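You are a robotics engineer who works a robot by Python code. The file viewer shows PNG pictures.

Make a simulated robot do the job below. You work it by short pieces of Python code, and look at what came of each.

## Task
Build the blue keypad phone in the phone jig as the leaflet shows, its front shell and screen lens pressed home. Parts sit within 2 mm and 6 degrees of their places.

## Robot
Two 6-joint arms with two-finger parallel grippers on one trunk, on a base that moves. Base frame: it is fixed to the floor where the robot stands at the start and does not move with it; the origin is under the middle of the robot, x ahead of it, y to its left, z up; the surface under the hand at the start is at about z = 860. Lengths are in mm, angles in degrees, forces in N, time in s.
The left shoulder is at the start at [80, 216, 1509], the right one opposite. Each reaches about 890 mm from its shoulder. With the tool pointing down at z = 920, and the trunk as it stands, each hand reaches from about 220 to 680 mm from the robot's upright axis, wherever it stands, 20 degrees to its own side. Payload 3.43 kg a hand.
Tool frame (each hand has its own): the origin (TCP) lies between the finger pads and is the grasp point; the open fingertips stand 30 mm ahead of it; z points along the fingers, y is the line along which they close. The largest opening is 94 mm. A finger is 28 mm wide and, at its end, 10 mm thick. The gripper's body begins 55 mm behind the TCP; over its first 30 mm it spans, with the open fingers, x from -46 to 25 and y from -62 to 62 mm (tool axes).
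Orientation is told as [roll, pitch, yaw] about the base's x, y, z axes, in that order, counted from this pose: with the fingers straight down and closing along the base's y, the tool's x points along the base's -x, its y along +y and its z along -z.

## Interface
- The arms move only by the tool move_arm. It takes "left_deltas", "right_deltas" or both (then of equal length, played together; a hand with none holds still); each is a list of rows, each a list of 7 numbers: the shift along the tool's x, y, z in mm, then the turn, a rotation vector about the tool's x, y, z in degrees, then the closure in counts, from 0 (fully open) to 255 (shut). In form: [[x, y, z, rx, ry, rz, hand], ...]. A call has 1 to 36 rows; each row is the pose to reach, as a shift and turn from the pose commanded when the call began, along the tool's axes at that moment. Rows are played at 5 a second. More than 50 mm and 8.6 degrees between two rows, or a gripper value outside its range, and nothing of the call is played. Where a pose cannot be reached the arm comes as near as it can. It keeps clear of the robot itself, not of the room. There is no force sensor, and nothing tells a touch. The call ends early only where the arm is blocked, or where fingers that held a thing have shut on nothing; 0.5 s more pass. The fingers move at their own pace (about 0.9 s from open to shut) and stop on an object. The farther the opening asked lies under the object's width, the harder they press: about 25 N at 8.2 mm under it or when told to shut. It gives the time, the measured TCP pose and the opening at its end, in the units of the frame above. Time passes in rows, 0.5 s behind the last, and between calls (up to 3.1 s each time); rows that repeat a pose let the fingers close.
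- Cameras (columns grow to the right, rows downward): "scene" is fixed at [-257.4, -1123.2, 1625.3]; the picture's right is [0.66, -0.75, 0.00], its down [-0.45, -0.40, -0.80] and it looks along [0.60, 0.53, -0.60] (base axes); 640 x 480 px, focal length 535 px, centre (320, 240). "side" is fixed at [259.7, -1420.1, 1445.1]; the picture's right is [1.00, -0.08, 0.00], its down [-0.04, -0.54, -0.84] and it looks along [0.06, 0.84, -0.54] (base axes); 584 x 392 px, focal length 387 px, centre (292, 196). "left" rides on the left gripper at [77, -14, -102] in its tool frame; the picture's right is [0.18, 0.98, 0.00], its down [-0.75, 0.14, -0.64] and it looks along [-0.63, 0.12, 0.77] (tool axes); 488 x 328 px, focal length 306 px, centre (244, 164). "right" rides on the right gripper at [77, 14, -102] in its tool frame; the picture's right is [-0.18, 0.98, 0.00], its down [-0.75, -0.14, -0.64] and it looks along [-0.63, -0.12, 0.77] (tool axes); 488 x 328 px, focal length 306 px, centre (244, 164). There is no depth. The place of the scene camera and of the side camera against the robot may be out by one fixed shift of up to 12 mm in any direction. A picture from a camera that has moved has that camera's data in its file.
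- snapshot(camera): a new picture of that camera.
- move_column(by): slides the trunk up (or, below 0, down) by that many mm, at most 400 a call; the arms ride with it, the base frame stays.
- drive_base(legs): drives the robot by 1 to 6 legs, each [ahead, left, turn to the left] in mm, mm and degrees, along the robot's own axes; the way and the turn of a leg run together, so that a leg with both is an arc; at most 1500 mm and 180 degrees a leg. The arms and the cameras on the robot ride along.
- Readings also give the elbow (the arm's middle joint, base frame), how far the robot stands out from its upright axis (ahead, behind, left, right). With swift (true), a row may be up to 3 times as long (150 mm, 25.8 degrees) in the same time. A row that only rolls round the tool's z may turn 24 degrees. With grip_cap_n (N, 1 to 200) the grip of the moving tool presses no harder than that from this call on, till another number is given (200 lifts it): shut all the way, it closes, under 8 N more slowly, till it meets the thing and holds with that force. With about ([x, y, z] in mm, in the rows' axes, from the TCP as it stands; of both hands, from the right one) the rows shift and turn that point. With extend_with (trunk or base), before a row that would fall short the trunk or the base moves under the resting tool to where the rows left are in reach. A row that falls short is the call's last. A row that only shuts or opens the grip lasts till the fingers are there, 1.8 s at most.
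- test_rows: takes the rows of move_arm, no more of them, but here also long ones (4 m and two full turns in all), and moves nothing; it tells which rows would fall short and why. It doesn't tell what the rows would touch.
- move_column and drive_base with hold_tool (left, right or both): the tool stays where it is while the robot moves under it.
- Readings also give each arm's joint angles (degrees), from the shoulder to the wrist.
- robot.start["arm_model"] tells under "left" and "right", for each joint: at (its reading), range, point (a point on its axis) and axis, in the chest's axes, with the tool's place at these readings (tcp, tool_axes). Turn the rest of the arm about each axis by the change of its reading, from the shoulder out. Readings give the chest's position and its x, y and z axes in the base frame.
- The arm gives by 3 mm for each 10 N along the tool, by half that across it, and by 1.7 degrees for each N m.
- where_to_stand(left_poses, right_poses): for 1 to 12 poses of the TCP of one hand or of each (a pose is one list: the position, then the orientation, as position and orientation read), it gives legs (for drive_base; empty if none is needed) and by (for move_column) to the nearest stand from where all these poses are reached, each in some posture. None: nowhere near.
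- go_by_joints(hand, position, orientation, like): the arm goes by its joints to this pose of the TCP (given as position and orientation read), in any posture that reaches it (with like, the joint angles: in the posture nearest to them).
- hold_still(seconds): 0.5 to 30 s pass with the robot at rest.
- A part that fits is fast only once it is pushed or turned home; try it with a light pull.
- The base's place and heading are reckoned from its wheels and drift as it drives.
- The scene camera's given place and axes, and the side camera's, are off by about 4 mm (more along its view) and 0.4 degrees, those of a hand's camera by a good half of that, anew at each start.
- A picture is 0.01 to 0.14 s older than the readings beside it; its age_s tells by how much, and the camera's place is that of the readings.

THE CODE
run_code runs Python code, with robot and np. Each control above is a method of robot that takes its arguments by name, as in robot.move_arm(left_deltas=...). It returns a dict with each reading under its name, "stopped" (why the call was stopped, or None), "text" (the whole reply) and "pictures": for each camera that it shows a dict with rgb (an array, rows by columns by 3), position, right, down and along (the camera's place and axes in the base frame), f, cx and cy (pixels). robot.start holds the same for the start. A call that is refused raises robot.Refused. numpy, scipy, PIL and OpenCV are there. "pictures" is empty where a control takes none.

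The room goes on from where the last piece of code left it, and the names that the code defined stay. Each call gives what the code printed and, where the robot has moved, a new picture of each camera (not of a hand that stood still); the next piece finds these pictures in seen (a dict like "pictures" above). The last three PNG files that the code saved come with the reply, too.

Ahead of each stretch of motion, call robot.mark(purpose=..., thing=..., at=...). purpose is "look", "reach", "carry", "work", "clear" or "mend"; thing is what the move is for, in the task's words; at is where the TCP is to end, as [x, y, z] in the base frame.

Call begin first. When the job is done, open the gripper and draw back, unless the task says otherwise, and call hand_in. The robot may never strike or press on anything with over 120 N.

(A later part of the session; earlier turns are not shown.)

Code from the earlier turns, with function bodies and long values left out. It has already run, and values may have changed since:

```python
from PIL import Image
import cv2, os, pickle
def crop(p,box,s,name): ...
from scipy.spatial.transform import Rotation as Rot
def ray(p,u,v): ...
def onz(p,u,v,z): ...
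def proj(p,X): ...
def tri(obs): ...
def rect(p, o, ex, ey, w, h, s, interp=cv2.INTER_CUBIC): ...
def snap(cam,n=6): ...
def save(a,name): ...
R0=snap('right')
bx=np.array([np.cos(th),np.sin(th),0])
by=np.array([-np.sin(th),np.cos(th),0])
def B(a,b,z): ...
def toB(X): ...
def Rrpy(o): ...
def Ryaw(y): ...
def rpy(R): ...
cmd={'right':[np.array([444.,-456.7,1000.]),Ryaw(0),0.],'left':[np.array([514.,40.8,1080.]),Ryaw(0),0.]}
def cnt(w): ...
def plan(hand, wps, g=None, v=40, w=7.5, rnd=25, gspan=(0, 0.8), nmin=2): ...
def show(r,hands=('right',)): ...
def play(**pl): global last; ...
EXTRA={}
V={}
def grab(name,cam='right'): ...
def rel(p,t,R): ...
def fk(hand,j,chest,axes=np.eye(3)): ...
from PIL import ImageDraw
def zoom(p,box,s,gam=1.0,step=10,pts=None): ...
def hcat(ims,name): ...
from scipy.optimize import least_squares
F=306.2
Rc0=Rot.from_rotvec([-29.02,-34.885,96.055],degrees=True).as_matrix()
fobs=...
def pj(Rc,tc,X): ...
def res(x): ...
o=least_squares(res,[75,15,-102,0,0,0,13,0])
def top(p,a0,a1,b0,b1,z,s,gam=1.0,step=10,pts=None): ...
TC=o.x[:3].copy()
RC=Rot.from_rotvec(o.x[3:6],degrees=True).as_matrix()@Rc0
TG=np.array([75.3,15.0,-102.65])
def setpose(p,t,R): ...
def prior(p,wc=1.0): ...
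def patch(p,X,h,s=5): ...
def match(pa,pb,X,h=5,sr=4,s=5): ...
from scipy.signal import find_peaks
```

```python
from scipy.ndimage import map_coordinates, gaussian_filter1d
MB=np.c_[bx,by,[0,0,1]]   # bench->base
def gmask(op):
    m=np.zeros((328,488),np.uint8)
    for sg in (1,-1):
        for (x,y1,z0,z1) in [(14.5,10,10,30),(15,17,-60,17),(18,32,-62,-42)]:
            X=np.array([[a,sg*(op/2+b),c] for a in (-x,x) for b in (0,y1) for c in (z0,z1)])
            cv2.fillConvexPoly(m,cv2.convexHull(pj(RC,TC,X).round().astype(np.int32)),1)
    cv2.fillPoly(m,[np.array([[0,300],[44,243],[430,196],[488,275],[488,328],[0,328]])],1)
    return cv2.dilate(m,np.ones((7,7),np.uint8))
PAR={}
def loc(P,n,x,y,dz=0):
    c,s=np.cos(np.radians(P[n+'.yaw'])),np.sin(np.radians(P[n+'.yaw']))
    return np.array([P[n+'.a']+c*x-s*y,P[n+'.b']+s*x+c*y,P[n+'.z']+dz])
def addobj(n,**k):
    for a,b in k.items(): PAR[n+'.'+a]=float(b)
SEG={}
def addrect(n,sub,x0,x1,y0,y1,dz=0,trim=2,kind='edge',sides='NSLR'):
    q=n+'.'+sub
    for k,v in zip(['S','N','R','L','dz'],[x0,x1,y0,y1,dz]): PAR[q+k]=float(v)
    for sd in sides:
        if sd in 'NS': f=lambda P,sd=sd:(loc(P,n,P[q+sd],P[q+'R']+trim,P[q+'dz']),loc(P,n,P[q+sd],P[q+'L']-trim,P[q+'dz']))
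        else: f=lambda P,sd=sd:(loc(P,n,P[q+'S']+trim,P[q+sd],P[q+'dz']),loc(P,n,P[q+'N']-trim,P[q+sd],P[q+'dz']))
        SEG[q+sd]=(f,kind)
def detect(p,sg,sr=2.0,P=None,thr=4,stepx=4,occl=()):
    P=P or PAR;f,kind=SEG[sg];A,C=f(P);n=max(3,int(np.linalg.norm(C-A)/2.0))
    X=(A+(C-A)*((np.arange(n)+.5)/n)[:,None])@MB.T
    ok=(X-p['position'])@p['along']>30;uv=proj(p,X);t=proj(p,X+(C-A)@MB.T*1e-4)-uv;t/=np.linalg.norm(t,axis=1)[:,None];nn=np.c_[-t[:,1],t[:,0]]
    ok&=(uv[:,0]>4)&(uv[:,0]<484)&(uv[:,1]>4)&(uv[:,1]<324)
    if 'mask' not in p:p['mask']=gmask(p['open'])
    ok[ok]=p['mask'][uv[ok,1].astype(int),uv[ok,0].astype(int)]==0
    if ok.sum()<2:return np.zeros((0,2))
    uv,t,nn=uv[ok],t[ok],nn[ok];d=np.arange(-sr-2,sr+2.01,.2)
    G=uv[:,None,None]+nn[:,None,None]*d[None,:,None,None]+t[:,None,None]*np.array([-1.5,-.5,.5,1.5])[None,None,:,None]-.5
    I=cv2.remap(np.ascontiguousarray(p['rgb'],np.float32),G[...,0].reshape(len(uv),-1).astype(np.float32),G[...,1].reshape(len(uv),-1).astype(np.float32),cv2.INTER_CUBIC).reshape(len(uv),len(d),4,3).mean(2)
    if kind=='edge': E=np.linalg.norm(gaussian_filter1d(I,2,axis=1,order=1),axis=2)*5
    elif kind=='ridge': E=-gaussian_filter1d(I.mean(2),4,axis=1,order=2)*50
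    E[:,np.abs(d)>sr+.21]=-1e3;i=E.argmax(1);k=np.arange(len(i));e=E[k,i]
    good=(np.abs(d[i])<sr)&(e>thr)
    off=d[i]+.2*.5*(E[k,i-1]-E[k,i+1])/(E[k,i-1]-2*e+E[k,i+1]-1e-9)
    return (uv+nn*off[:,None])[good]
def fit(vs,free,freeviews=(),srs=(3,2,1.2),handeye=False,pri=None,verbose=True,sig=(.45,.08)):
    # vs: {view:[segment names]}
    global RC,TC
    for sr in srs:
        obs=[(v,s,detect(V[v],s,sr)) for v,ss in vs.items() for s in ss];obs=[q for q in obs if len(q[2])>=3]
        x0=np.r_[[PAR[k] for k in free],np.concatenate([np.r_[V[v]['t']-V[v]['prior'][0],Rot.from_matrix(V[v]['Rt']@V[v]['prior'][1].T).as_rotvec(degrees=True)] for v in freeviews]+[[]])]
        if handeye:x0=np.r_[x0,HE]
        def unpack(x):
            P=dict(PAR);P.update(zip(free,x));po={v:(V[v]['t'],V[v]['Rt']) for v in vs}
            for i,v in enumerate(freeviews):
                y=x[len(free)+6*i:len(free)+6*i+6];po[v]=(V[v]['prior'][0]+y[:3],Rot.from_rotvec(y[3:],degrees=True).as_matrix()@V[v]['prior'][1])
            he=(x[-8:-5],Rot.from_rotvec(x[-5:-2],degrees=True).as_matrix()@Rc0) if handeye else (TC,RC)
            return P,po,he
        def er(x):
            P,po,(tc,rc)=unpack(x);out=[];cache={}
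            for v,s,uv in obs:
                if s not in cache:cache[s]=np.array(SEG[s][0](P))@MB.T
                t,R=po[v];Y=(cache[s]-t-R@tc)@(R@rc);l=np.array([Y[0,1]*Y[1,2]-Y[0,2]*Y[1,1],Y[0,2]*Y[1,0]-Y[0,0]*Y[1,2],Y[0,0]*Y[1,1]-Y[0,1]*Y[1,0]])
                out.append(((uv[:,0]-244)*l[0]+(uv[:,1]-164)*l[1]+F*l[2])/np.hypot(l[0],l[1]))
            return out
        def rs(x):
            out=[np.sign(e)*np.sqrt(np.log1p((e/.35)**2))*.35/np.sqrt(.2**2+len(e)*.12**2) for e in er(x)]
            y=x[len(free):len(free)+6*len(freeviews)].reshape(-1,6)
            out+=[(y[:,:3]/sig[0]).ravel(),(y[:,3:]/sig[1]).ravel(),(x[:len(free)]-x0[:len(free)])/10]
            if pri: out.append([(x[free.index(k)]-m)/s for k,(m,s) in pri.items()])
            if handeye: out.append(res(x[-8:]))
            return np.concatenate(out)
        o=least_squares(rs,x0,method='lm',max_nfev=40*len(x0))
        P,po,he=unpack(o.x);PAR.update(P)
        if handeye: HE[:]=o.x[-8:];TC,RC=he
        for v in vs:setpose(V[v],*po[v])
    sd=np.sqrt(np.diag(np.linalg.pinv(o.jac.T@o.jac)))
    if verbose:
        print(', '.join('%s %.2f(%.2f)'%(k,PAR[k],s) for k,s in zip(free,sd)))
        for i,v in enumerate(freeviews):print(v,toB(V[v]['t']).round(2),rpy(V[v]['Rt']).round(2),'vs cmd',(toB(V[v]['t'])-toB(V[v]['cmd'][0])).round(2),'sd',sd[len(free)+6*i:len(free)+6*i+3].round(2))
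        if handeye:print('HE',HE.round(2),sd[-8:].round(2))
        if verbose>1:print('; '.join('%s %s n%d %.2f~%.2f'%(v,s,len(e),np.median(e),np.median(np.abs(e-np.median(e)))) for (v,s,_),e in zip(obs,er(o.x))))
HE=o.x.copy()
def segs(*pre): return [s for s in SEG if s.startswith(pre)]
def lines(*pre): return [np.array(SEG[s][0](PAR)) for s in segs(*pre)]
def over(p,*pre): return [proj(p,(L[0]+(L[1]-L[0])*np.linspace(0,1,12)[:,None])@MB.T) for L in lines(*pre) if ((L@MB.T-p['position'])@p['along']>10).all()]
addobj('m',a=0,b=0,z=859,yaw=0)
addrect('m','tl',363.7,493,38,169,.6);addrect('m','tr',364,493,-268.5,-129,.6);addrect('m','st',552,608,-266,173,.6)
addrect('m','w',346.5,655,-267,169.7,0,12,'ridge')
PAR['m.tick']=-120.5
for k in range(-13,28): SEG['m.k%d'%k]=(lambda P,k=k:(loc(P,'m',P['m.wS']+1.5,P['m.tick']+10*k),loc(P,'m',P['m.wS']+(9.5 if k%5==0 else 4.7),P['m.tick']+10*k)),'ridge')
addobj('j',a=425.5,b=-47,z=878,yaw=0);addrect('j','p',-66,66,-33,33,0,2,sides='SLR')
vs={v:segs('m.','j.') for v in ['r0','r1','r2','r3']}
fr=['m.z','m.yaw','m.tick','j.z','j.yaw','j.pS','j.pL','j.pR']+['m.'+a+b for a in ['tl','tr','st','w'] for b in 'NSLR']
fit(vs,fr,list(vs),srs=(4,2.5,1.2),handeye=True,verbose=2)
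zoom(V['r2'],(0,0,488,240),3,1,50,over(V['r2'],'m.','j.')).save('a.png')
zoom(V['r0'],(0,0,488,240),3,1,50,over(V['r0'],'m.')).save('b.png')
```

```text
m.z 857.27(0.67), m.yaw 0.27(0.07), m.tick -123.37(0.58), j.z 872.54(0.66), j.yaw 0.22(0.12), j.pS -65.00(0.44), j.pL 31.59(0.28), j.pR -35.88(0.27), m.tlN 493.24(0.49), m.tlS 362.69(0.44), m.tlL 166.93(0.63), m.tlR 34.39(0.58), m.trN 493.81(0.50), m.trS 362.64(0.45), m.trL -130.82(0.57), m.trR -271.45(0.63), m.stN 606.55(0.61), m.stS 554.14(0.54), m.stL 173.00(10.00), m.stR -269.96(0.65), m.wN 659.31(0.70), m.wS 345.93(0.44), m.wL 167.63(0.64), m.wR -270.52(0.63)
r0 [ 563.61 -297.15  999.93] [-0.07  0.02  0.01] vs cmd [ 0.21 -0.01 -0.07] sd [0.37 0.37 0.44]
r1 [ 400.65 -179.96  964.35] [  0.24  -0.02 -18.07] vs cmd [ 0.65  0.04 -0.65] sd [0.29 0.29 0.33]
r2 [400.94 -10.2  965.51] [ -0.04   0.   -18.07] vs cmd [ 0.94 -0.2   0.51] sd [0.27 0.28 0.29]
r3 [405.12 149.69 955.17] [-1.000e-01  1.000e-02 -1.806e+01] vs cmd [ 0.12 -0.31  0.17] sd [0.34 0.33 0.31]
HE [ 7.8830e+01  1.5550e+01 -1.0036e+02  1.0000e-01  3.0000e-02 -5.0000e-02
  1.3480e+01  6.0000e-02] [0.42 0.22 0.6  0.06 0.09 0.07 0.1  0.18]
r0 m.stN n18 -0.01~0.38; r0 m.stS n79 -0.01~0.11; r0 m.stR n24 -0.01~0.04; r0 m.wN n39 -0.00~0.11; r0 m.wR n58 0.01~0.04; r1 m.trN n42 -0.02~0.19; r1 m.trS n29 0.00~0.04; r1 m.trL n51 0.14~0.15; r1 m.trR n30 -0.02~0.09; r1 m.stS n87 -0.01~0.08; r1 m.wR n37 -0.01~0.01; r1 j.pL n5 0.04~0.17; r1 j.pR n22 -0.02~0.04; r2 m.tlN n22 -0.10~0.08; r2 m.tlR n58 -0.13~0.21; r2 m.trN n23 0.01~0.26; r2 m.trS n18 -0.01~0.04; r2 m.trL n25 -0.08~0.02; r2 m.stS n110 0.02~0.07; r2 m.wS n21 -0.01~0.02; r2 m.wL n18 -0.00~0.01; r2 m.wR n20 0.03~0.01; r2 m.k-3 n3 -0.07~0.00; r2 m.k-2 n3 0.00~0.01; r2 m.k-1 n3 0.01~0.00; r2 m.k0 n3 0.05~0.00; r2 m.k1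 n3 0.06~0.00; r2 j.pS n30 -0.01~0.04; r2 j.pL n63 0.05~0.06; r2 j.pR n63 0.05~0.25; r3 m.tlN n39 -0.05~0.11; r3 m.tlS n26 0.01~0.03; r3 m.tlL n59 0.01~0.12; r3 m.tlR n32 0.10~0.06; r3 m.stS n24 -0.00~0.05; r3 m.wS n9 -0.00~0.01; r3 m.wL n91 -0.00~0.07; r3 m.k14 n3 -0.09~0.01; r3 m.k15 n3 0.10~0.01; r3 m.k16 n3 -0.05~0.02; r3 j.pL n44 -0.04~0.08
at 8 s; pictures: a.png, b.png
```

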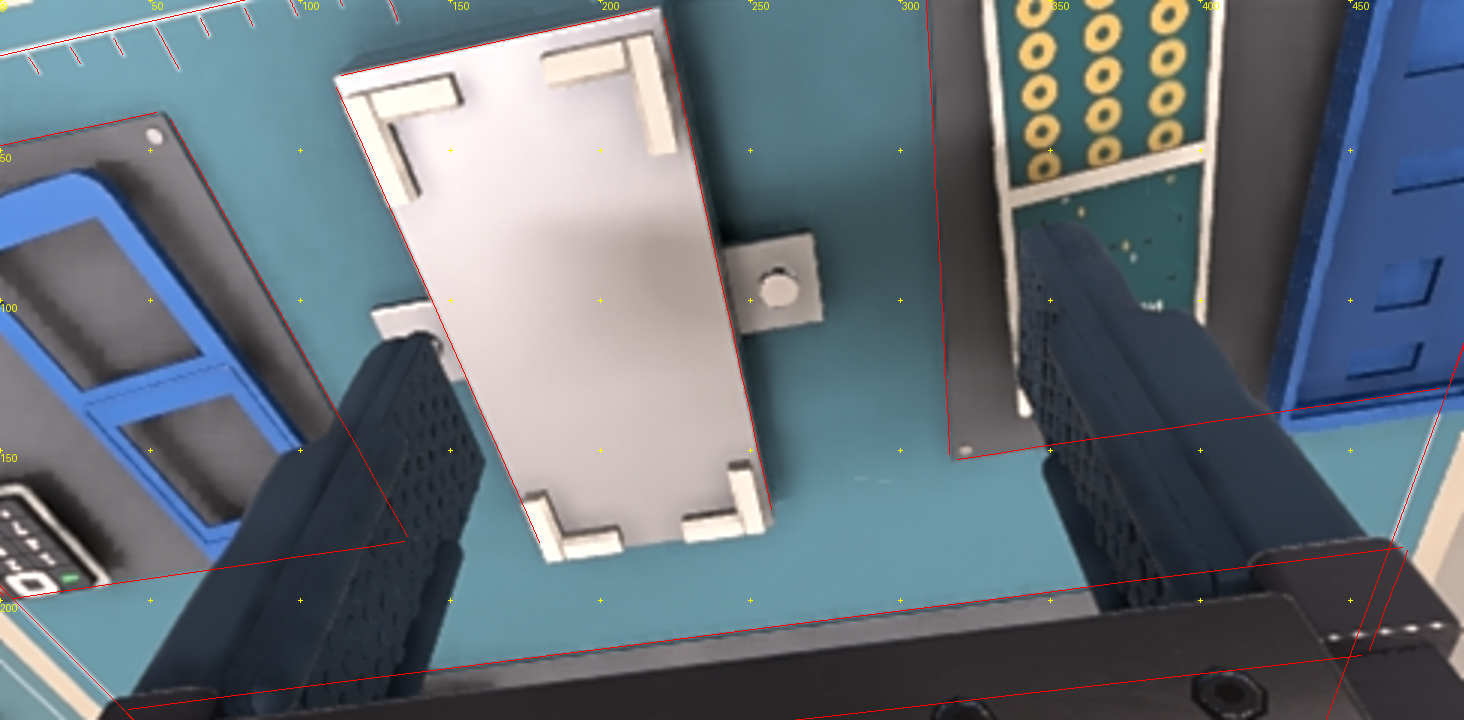

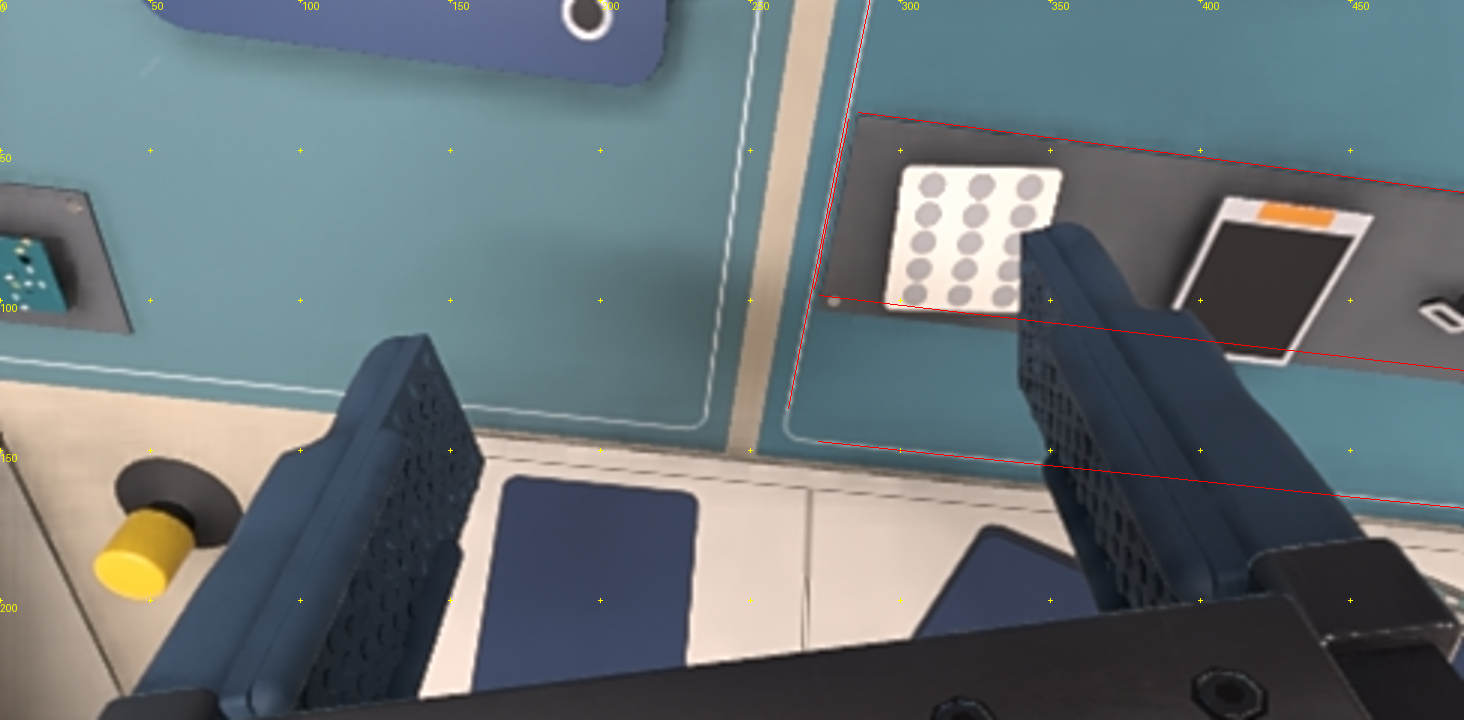

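```python
PAR['m.stN']=612;PAR['m.stL']=170.5
fit({v:segs('m.stN','m.stL') for v in ['r0','r3']},['m.stN','m.stL'])
addobj('s',a=425.7,b=141,z=877.8,yaw=0)
addrect('s','o',-56.7,56.7,-24.7,24.7,0,9)
addrect('s','b',-56.7,56.7,-24.7,24.7,-9,9,sides='SR')
SEG['s.bS']=(lambda P:(loc(P,'s',P['s.oS'],-15,P['s.bdz']),loc(P,'s',P['s.oS'],15,P['s.bdz'])),'edge')
SEG['s.bR']=(lambda P:(loc(P,'s',-47,P['s.oR'],P['s.bdz']),loc(P,'s',47,P['s.oR'],P['s.bdz'])),'edge')
fit({'r2':segs('s.oN','s.oR','s.bR'),'r3':segs('s.o','s.bS')},['s.z','s.yaw','s.oN','s.oS','s.oL','s.oR','s.bdz'],srs=(2,1.2),verbose=2)
hcat([zoom(V['r2'],(410,0,488,155),6,.6,20,over(V['r2'],'s.')),zoom(V['r3'],(165,0,295,185),6,.6,20,over(V['r3'],'s.'))],'a.png')
hcat([zoom(V['r1'],(430,110,488,160),11,1.6),zoom(V['r3'],(30,175,90,220),11,1.6)],'b.png')
hcat([zoom(V['r2'],(105,15,160,75),10,2),zoom(V['r2'],(168,145,262,195),9,2)],'c.png')
```

```text
m.stN 610.92(0.14), m.stL 170.50(10.00)
s.z 876.31(0.14), s.yaw 0.23(0.09), s.oN 56.70(10.00), s.oS -56.39(0.06), s.oL 24.81(0.09), s.oR -25.35(0.07), s.bdz -8.83(0.20)
r2 s.oR n39 -0.03~0.04; r2 s.bR n38 0.06~0.11; r3 s.oS n16 -0.08~0.05; r3 s.oL n47 0.01~0.10; r3 s.oR n47 -0.00~0.07; r3 s.bS n14 0.08~0.09
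at 8 s; pictures: a.png, b.png, c.png
```

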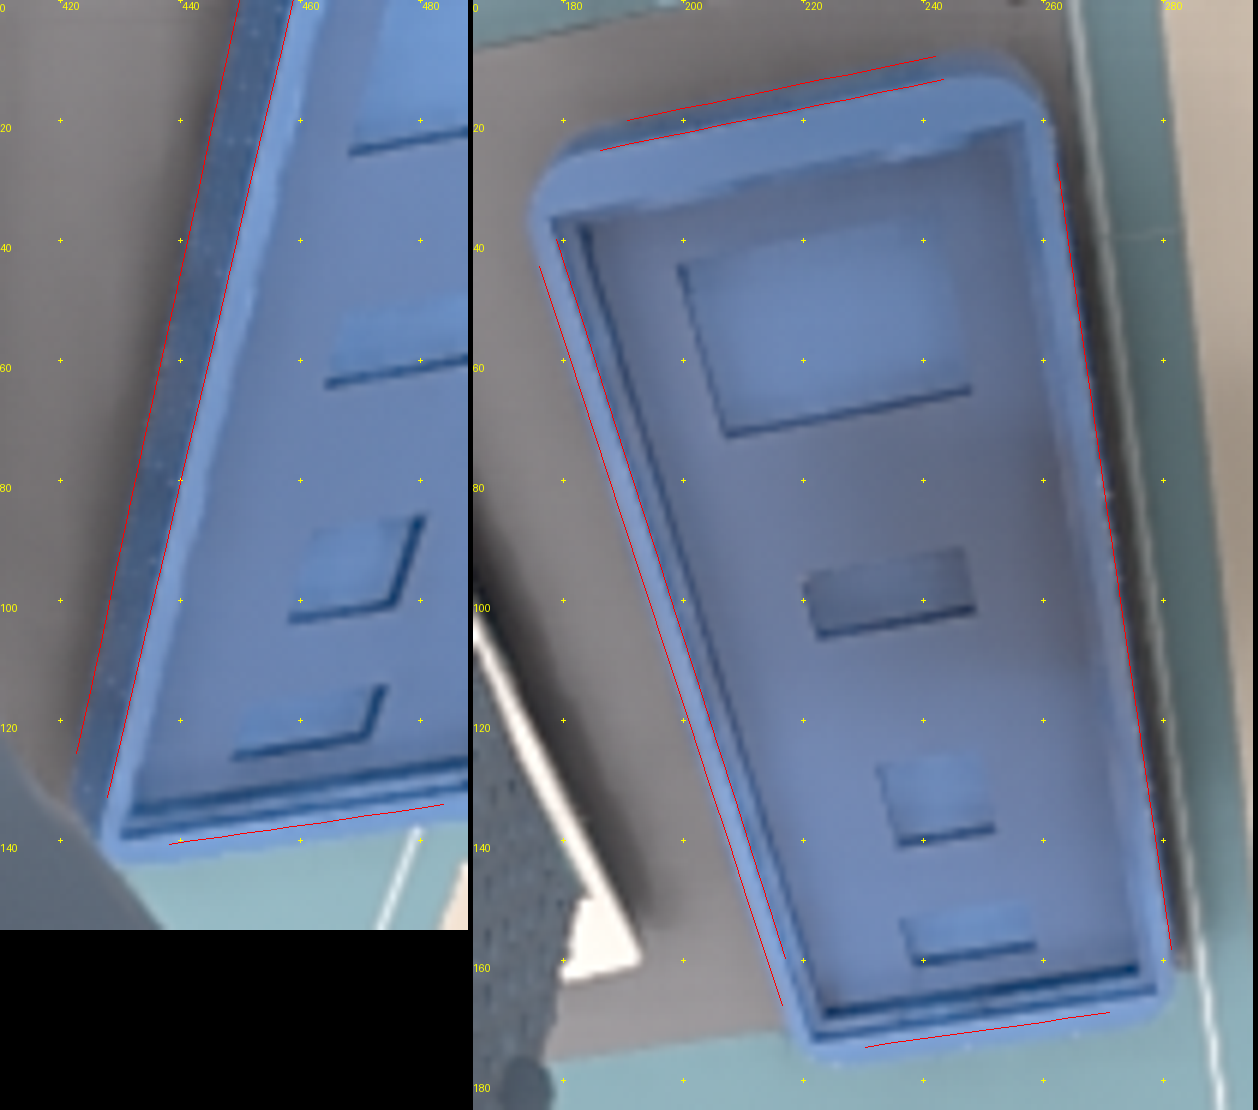

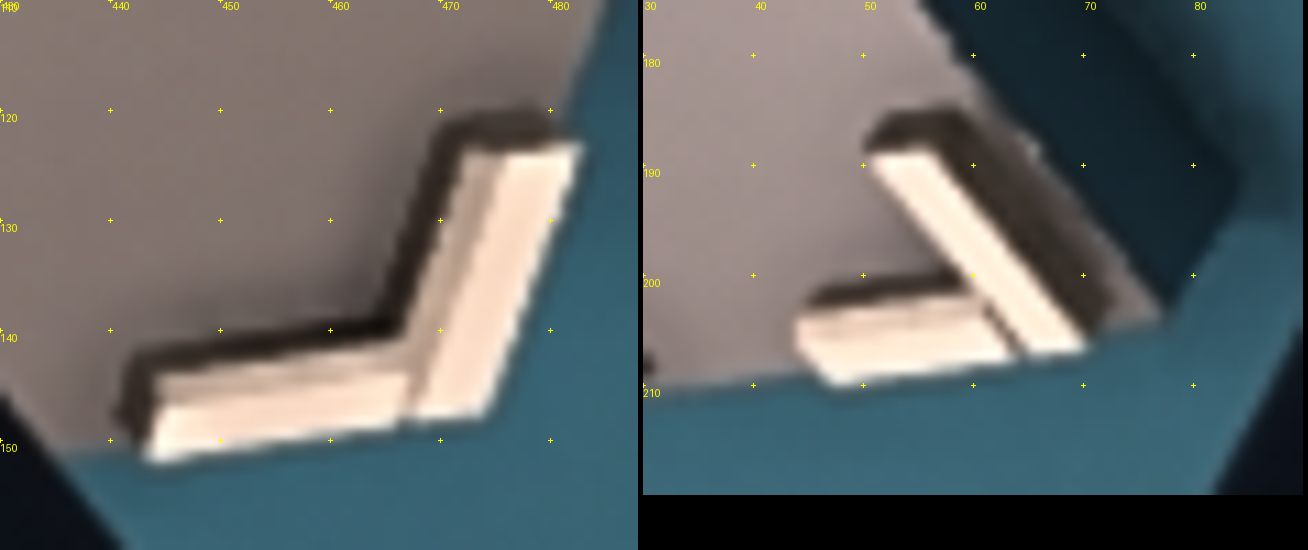

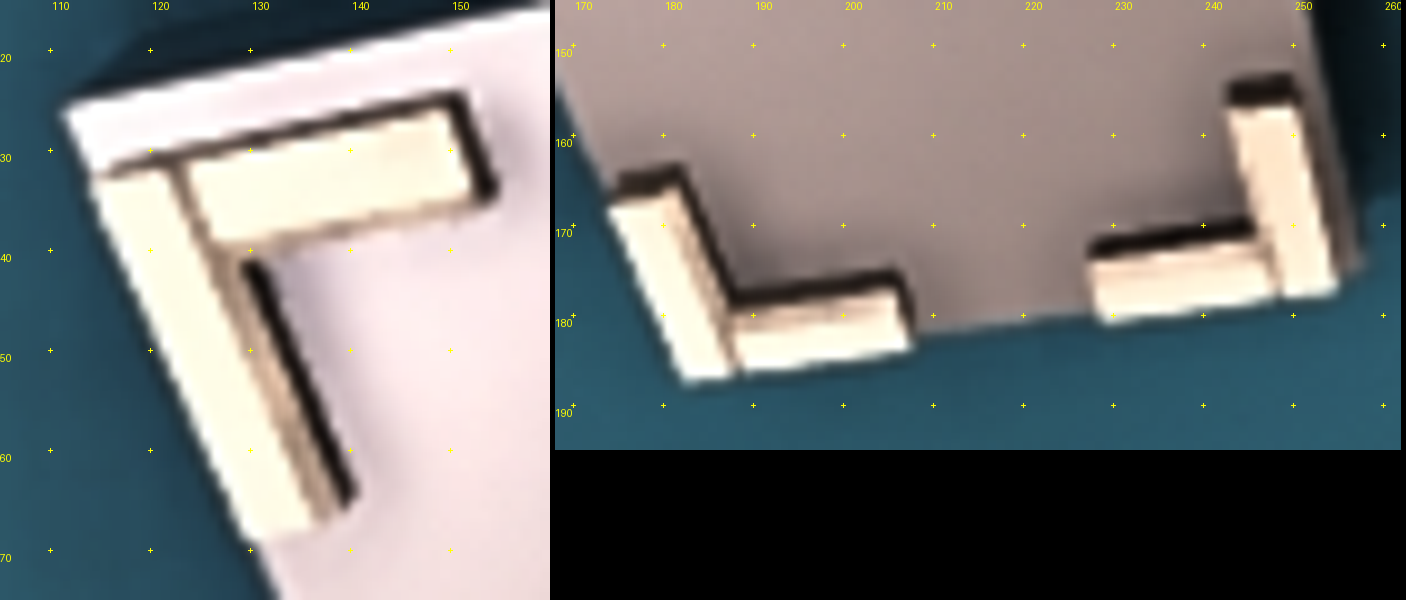

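```python
def T(*obs):
    X,e=tri([(V[k],u,v) for k,u,v in obs]);print(toB(X).round(2),e);return toB(X)
def Z(k,u,v,z): return toB(onz(V[k],u,v,z))
X=T(('r2',255.3,177.4),('r1',474.2,147.5),('r3',70.7,206.7))
print(Z('r2',113.8,32.6,X[2]),Z('r2',182.2,187.7,X[2]))
print('plate N',Z('r2',218,180.8,PAR['j.z']),Z('r3',77.3,203.8,PAR['j.z']),'inner N',Z('r2',197,175.8,PAR['j.z']),Z('r2',236,170.3,PAR['j.z']),'inner R',Z('r2',136,52,PAR['j.z']),'inner L',Z('r1',466.3,130,PAR['j.z']))
PAR['s.oN']=59.5
fit({'r2':segs('s.oN','s.oR','s.bR'),'r3':segs('s.o','s.bS')},['s.z','s.yaw','s.oN','s.oS','s.oL','s.oR','s.bdz'],srs=(1.5,1.2))
print('cam pocket corners');T(('r2',458.0,104.5),('r3',235.8,141.6));T(('r2',481.3,85.5),('r3',249.3,125));
print('lamp');T(('r2',448.6,127.3),('r3',238.6,161.6));T(('r2',474.8,114),('r3',257.2,150.2))
print('spk');T(('r2',468,26.6),('r3',207,73.5))
print('rim inner');T(('r2',429.6,140.2),('r3',221.3,174.0));T(('r2',431.8,136),('r3',223.2,169.8))
hcat([top(V['r3'],360,490,110,172,871,8,.6),top(V['r3'],360,490,110,172,876.3,8,.6)],'a.png')
```

```text
[492.32 -17.36 878.12] [[-0.1, -0.3], [0.1, 0.2], [0.1, 0.1]]
[363.43742247 -80.5879998  878.12030083] [492.98944891 -80.7117706  878.12030083]
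plate N [495.74319495 -50.27157118 872.54308946] [495.04339153 -15.38868798 872.54308946] inner N [486.81123061 -66.46845807 872.54308946] [486.79374808 -32.57122889 872.54308946] inner R [378.19391585 -74.68997731 872.54308946] inner L [478.47442001 -23.71976858 872.54308946]
s.z 876.30(0.14), s.yaw 0.22(0.09), s.oN 59.66(0.16), s.oS -56.39(0.06), s.oL 24.81(0.09), s.oR -25.35(0.07), s.bdz -8.84(0.19)
cam pocket corners
[455.32 134.64 871.86] [[-0.0, -0.2], [0.0, 0.1]]
[443.19 146.88 871.33] [[-0.0, -0.1], [0.0, 0.1]]
lamp
[474.74 132.87 871.5 ] [[-0.0, -0.1], [0.0, 0.1]]
[466.17 148.88 871.54] [[0.0, 0.0], [-0.0, -0.0]]
spk
[400.73 127.36 871.47] [[0.0, -0.2], [0.0, 0.2]]
rim inner
[480.24 118.04 876.85] [[-0.0, -0.1], [0.0, 0.1]]
[477.95 120.   874.94] [[-0.0, -0.2], [0.0, 0.2]]
at 8 s; pictures: a.png
```

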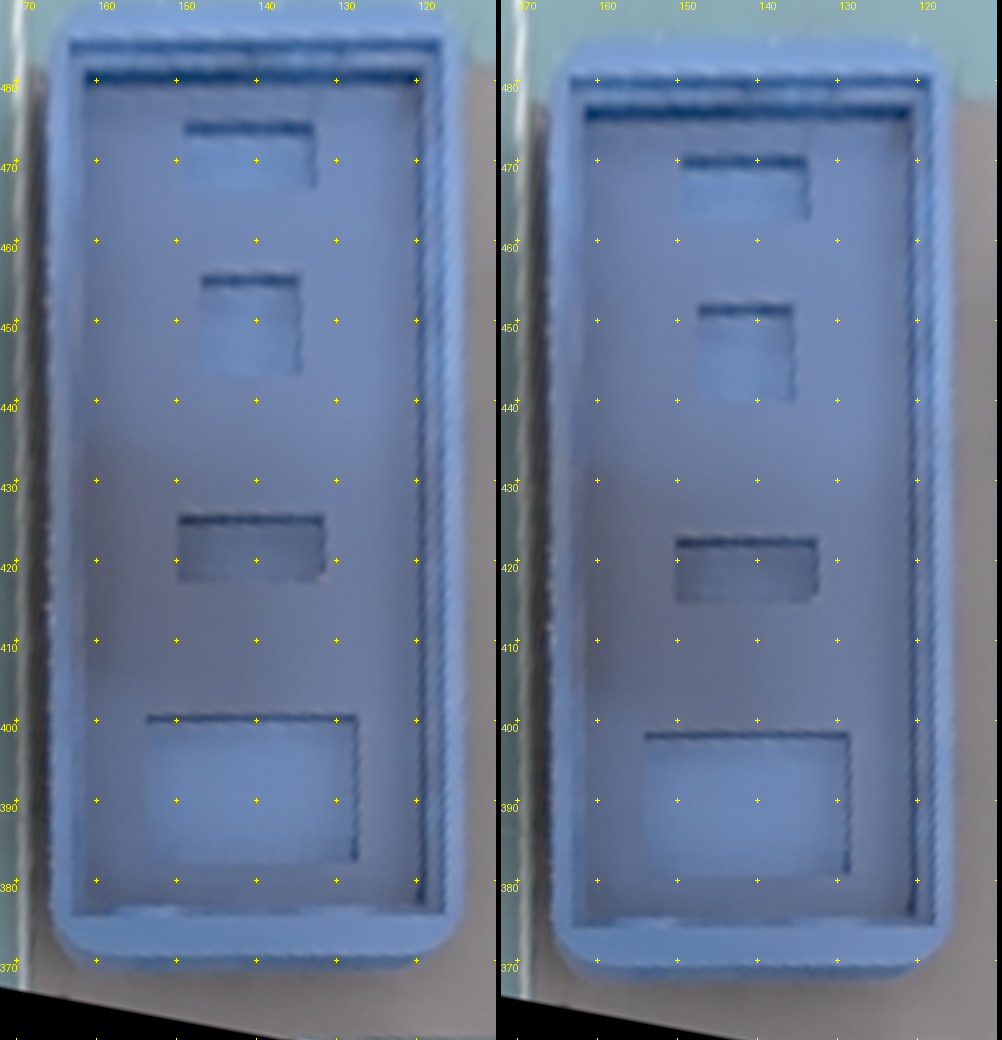

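```python
robot.mark(purpose='reach',thing='back shell',at=B(427.2,140.8,899).round().tolist())
Y0=-17.75
r=play(right=plan('right',[(B(427.2,140.8,920),Ryaw(Y0)),(B(427.2,140.8,899),None)],g=cnt(62),v=22,rnd=12))
def view(name,extra=(),base=('m.','j.')):
    p=grab(name);prior(p);fit({name:segs(*base,*extra)},[],[name],srs=(3,1.5,1.2));return p
p=view('r4',('s.o',))
zoom(p,(0,0,488,260),3,.8,50,over(p,'s.o','j.')).save('a.png')
```

```text
right t 10.0 B [428.43 140.26 899.  ] cmdB [427.2 140.8 899. ] ori [-0.1, 0.0, -18.1] cmd [  0.     0.   -17.75] open 62.1 j [-30.4, 11.8, 0.0, 80.8, -0.1, -92.7, 48.4] chest z 1474.2 stopped None

r4 [427.67 140.97 898.69] [ -0.08  -0.03 -18.07] vs cmd [ 0.47  0.17 -0.31] sd [0.1  0.05 0.1 ]
at 10 s; pictures: scene, right, side, a.png
```

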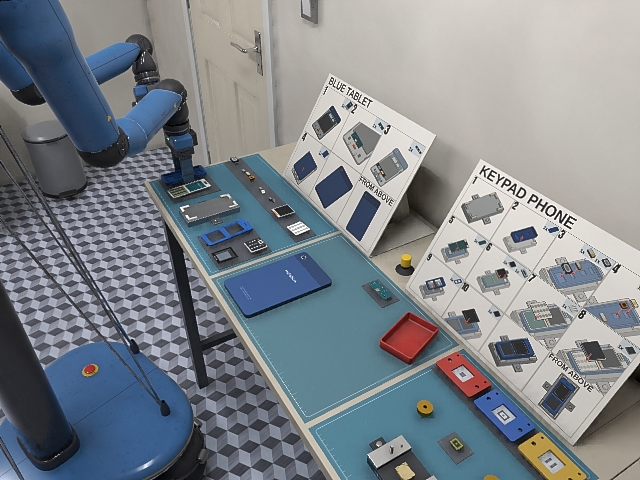

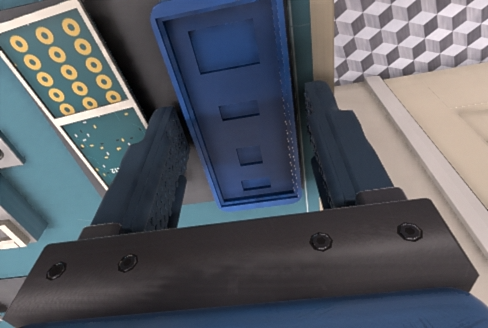

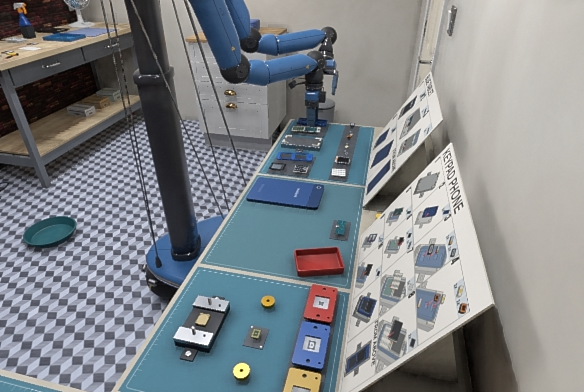

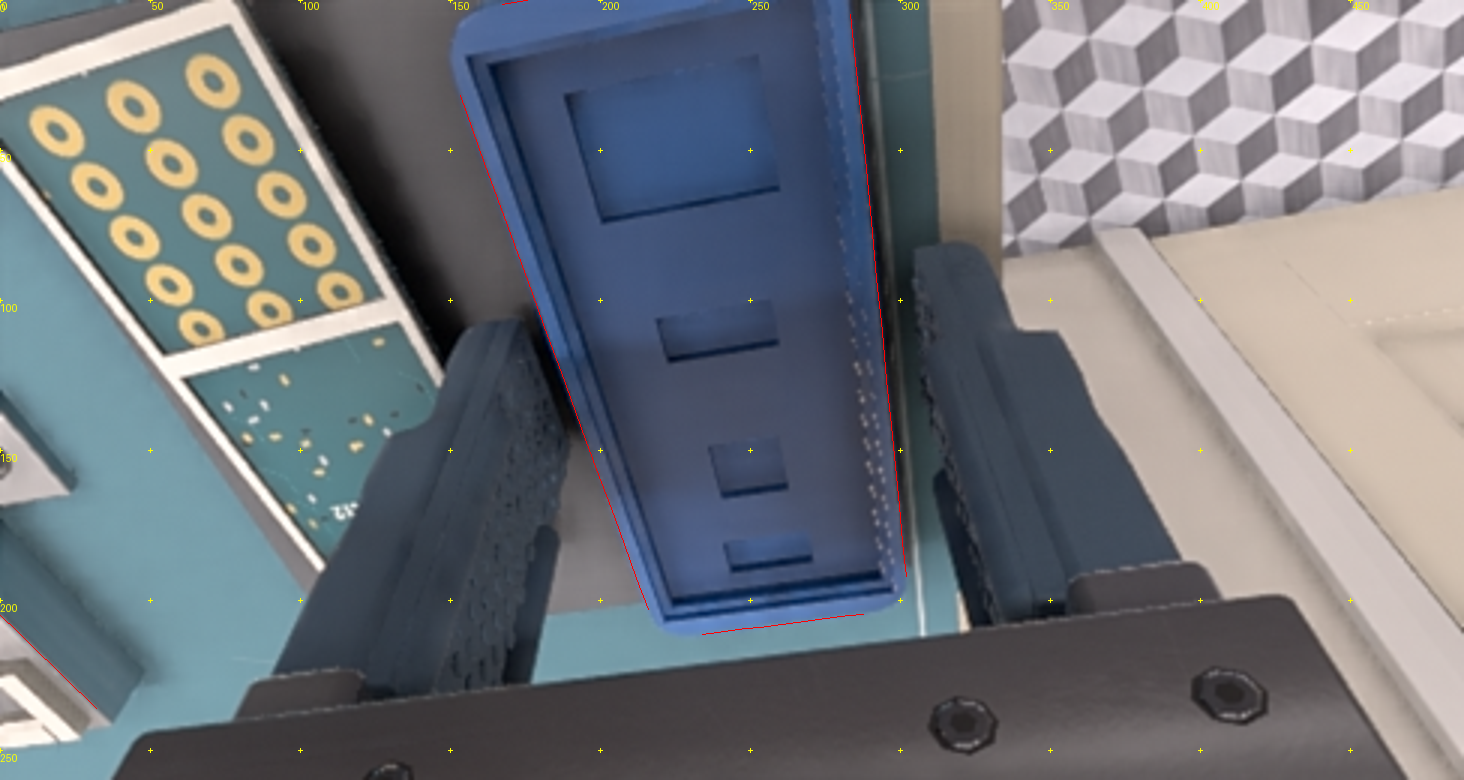

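```python
# recentre the shell model and add its pockets
c=loc(PAR,'s',(PAR['s.oN']+PAR['s.oS'])/2,(PAR['s.oL']+PAR['s.oR'])/2)
addobj('s',a=c[0],b=c[1],oN=58.02,oS=-58.02,oL=25.08,oR=-25.08)
for nm,x,l,w in [('ps',-36,18.4,26.3),('pm',-6,8.4,18.2),('pc',22,12.2,12.2),('pl',43,9,16)]:
    addrect('s',nm,x-l/2,x+l/2,-w/2,w/2,-4.8,1)
def grip(w=None,cap=None,n=1):
    g=255. if w is None else cnt(w)
    if cap: EXTRA['grip_cap_n']=cap
    return play(right=([[0,0,0,0,0,0,g]]*n,[cmd['right'][0],cmd['right'][1],g]))
r=grip(None,20)
p=view('r5')
fit({'r5':segs('s.o')},['s.a','s.b','s.yaw'],srs=(2,1.2))
hcat([top(V['r4'],365,490,105,175,871.5,8,.7,pts=lines('s.p')),top(p,365,490,105,175,871.5,8,.7,pts=lines('s.o'))],'a.png')
```

```text
right t 11.2 B [428.21 140.29 898.7 ] cmdB [427.2 140.8 899. ] ori [-0.1, 0.0, -17.5] cmd [  0.     0.   -17.75] open 49.7 j [-30.4, 11.8, 0.0, 80.8, 0.0, -92.7, 47.9] chest z 1474.2 stopped None

r5 [427.27 140.62 898.24] [ -0.04  -0.03 -17.6 ] vs cmd [ 0.07 -0.18 -0.76] sd [0.12 0.09 0.16]
s.a 426.88(0.12), s.b 140.50(0.06), s.yaw 0.17(0.09)
at 11 s; pictures: scene, right, side, a.png
```

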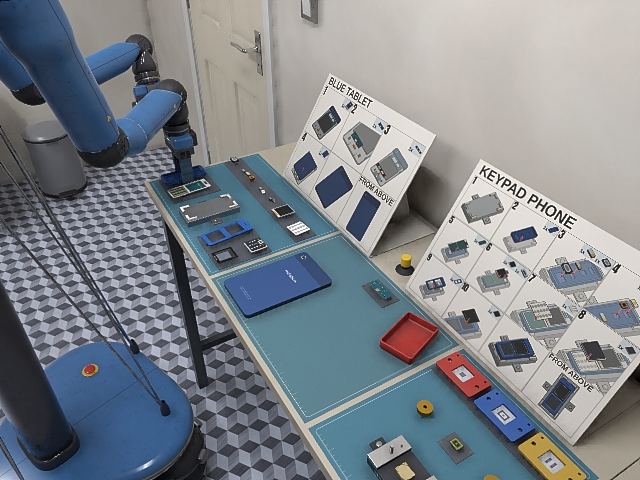

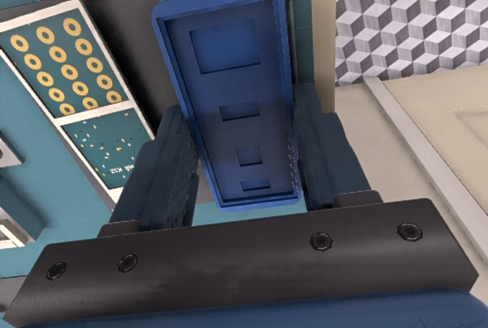

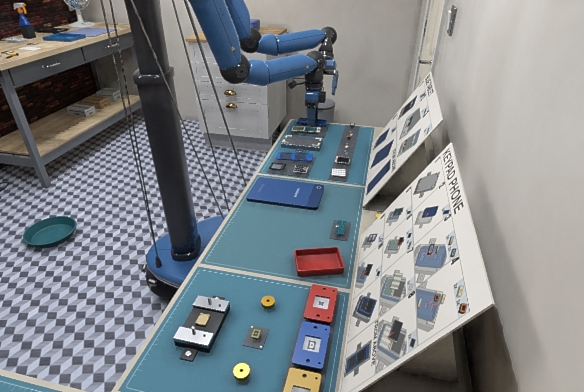

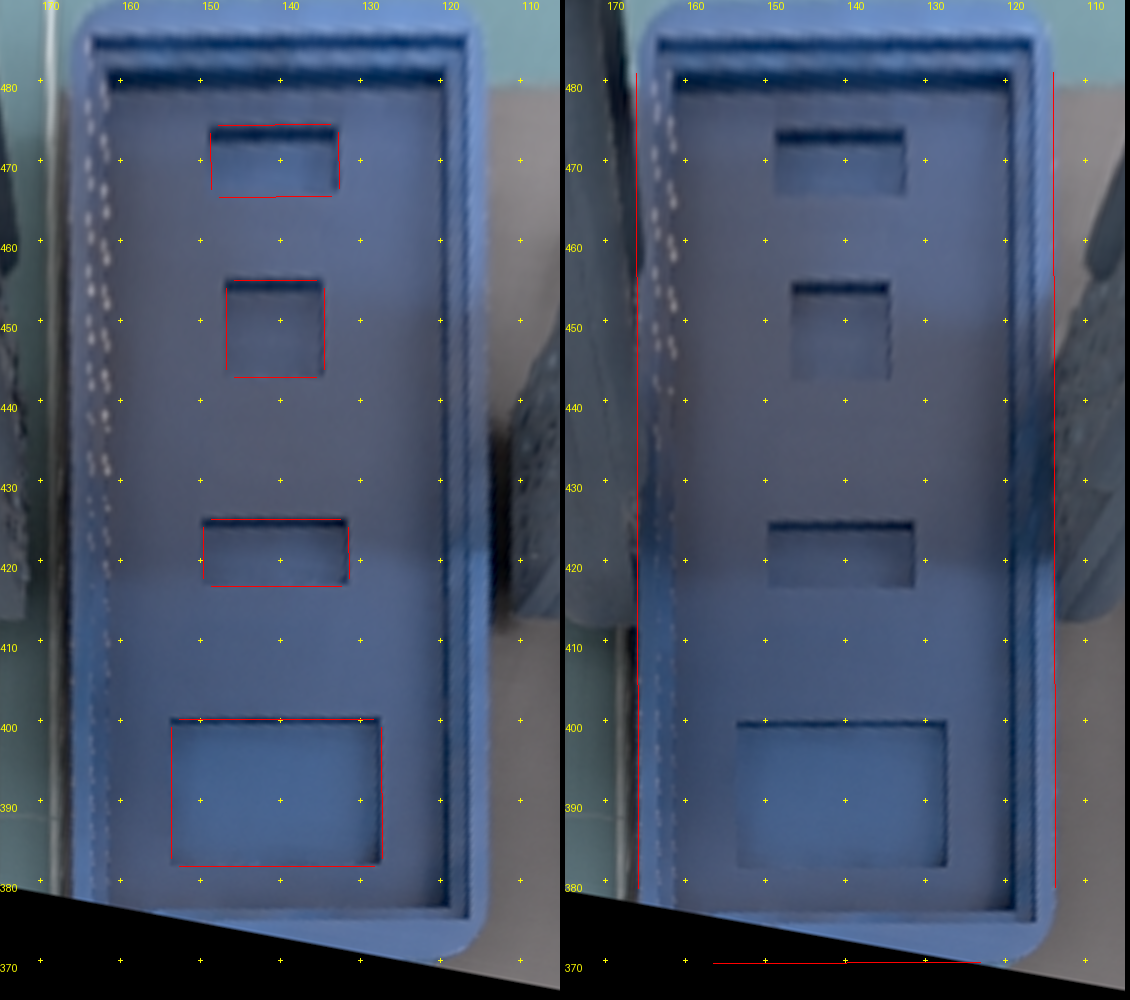

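```python
addobj('j',a=428.05,b=-49.14,yaw=.25,pS=-67.5,pN=67.5,pL=33.74,pR=-33.74,h=5.58,oa=64.7,ob=31.65)
for sa in (1,-1):
    for sb in (1,-1):
        SEG['j.ca%d%d'%(sa,sb)]=(lambda P,sa=sa,sb=sb:(loc(P,'j',sa*P['j.oa'],sb*11,P['j.h']),loc(P,'j',sa*P['j.oa'],sb*24,P['j.h'])),'edge')
        SEG['j.cb%d%d'%(sa,sb)]=(lambda P,sa=sa,sb=sb:(loc(P,'j',sa*44,sb*P['j.ob'],P['j.h']),loc(P,'j',sa*63,sb*P['j.ob'],P['j.h'])),'edge')
robot.mark(purpose='carry',thing='back shell',at=B(428.1,-49,904).round().tolist())
r=play(right=plan('right',[(B(427.2,140.8,930),None),(B(428,-49,930),None),(B(428,-49,912.5),None)],v=35,rnd=20))
p=view('r6')
def held(n,p,q):
    # move object n with the tool from view q to view p
    X=B(PAR[n+'.a'],PAR[n+'.b'],PAR[n+'.z']);Y=toB(p['t']+p['Rt']@q['Rt'].T@(X-q['t']))
    addobj(n,a=Y[0],b=Y[1],z=Y[2],yaw=PAR[n+'.yaw']+rpy(p['Rt'])[2]-rpy(q['Rt'])[2]);print('pred',Y.round(2),round(PAR[n+'.yaw'],2))
held('s',p,V['r5']);fit({'r6':segs('s.o')},['s.a','s.b','s.yaw'],srs=(2,1.2))
zoom(p,(80,0,400,240),4,.8,50,over(p,'s.o','j.')).save('a.png')
```

```text
right t 13.4 B [429.29 -50.09 911.1 ] cmdB [428.  -49.  912.5] ori [-0.2, 0.1, -17.5] cmd [  0.     0.   -17.75] open 49.7 j [-6.6, -6.7, 0.0, 104.5, -0.1, -98.0, 24.1] chest z 1473.6 stopped None

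r6 [428.47 -49.75 910.73] [ -0.07   0.09 -17.52] vs cmd [ 0.47 -0.75 -1.77] sd [0.14 0.06 0.07]
pred [428.03 -49.89 888.79] 0.26
s.a 427.88(0.12), s.b -49.81(0.06), s.yaw 0.44(0.09)
at 13 s; pictures: scene, right, side, a.png
```

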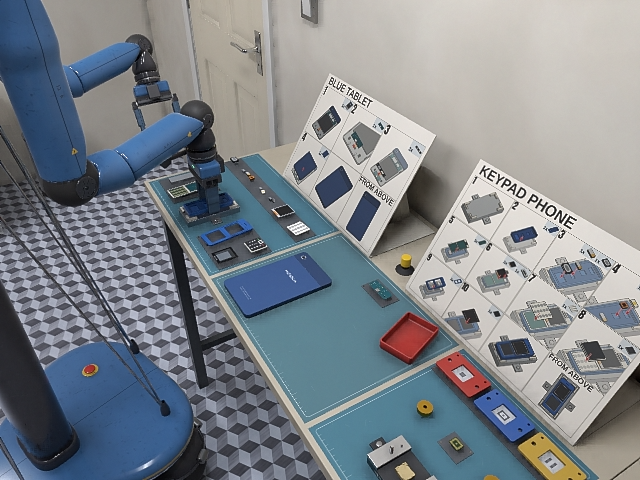

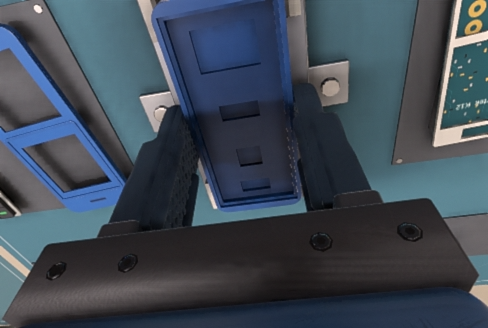

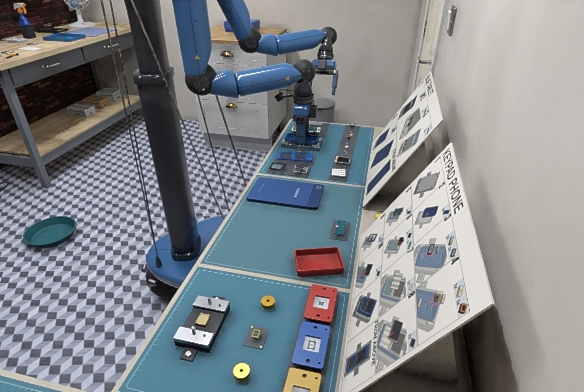

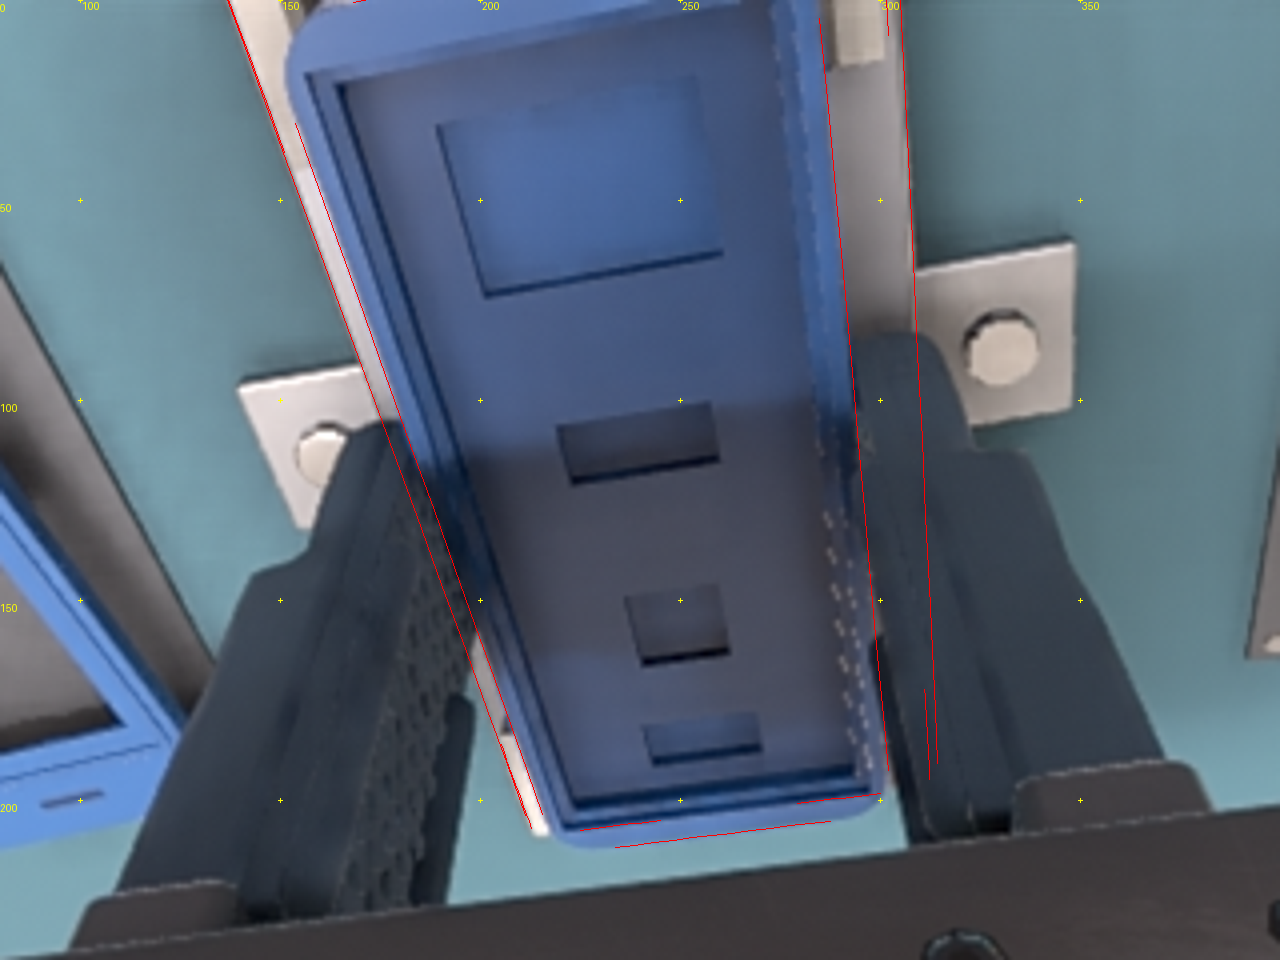

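```python
r=play(right=plan('right',[(B(428.1,-48.4,904.2),None)],v=5))
p=view('r7');held('s',p,V['r6']);fit({'r7':segs('s.o')},['s.a','s.b','s.yaw'],srs=(2,1.2))
zoom(p,(80,0,400,240),4,.8,50,over(p,'s.o')).save('a.png')
grab('l7','left');zoom(V['l7'],(160,140,300,225),9,.7,20).rotate(180).save('b.png')
```

```text
right t 14.3 B [429.3  -49.46 905.5 ] cmdB [428.1 -48.4 904.2] ori [-0.1, 0.0, -17.5] cmd [  0.     0.   -17.75] open 49.7 j [-6.6, -6.5, 0.0, 103.4, -0.1, -97.0, 24.1] chest z 1472.5 stopped None

r7 [428.87 -48.92 905.71] [ -0.04   0.05 -17.47] vs cmd [ 0.77 -0.52  1.51] sd [0.13 0.05 0.07]
pred [428.3  -48.97 883.78] 0.49
s.a 428.33(0.12), s.b -48.98(0.06), s.yaw 0.45(0.09)
at 14 s; pictures: scene, right, side, a.png, b.png
```

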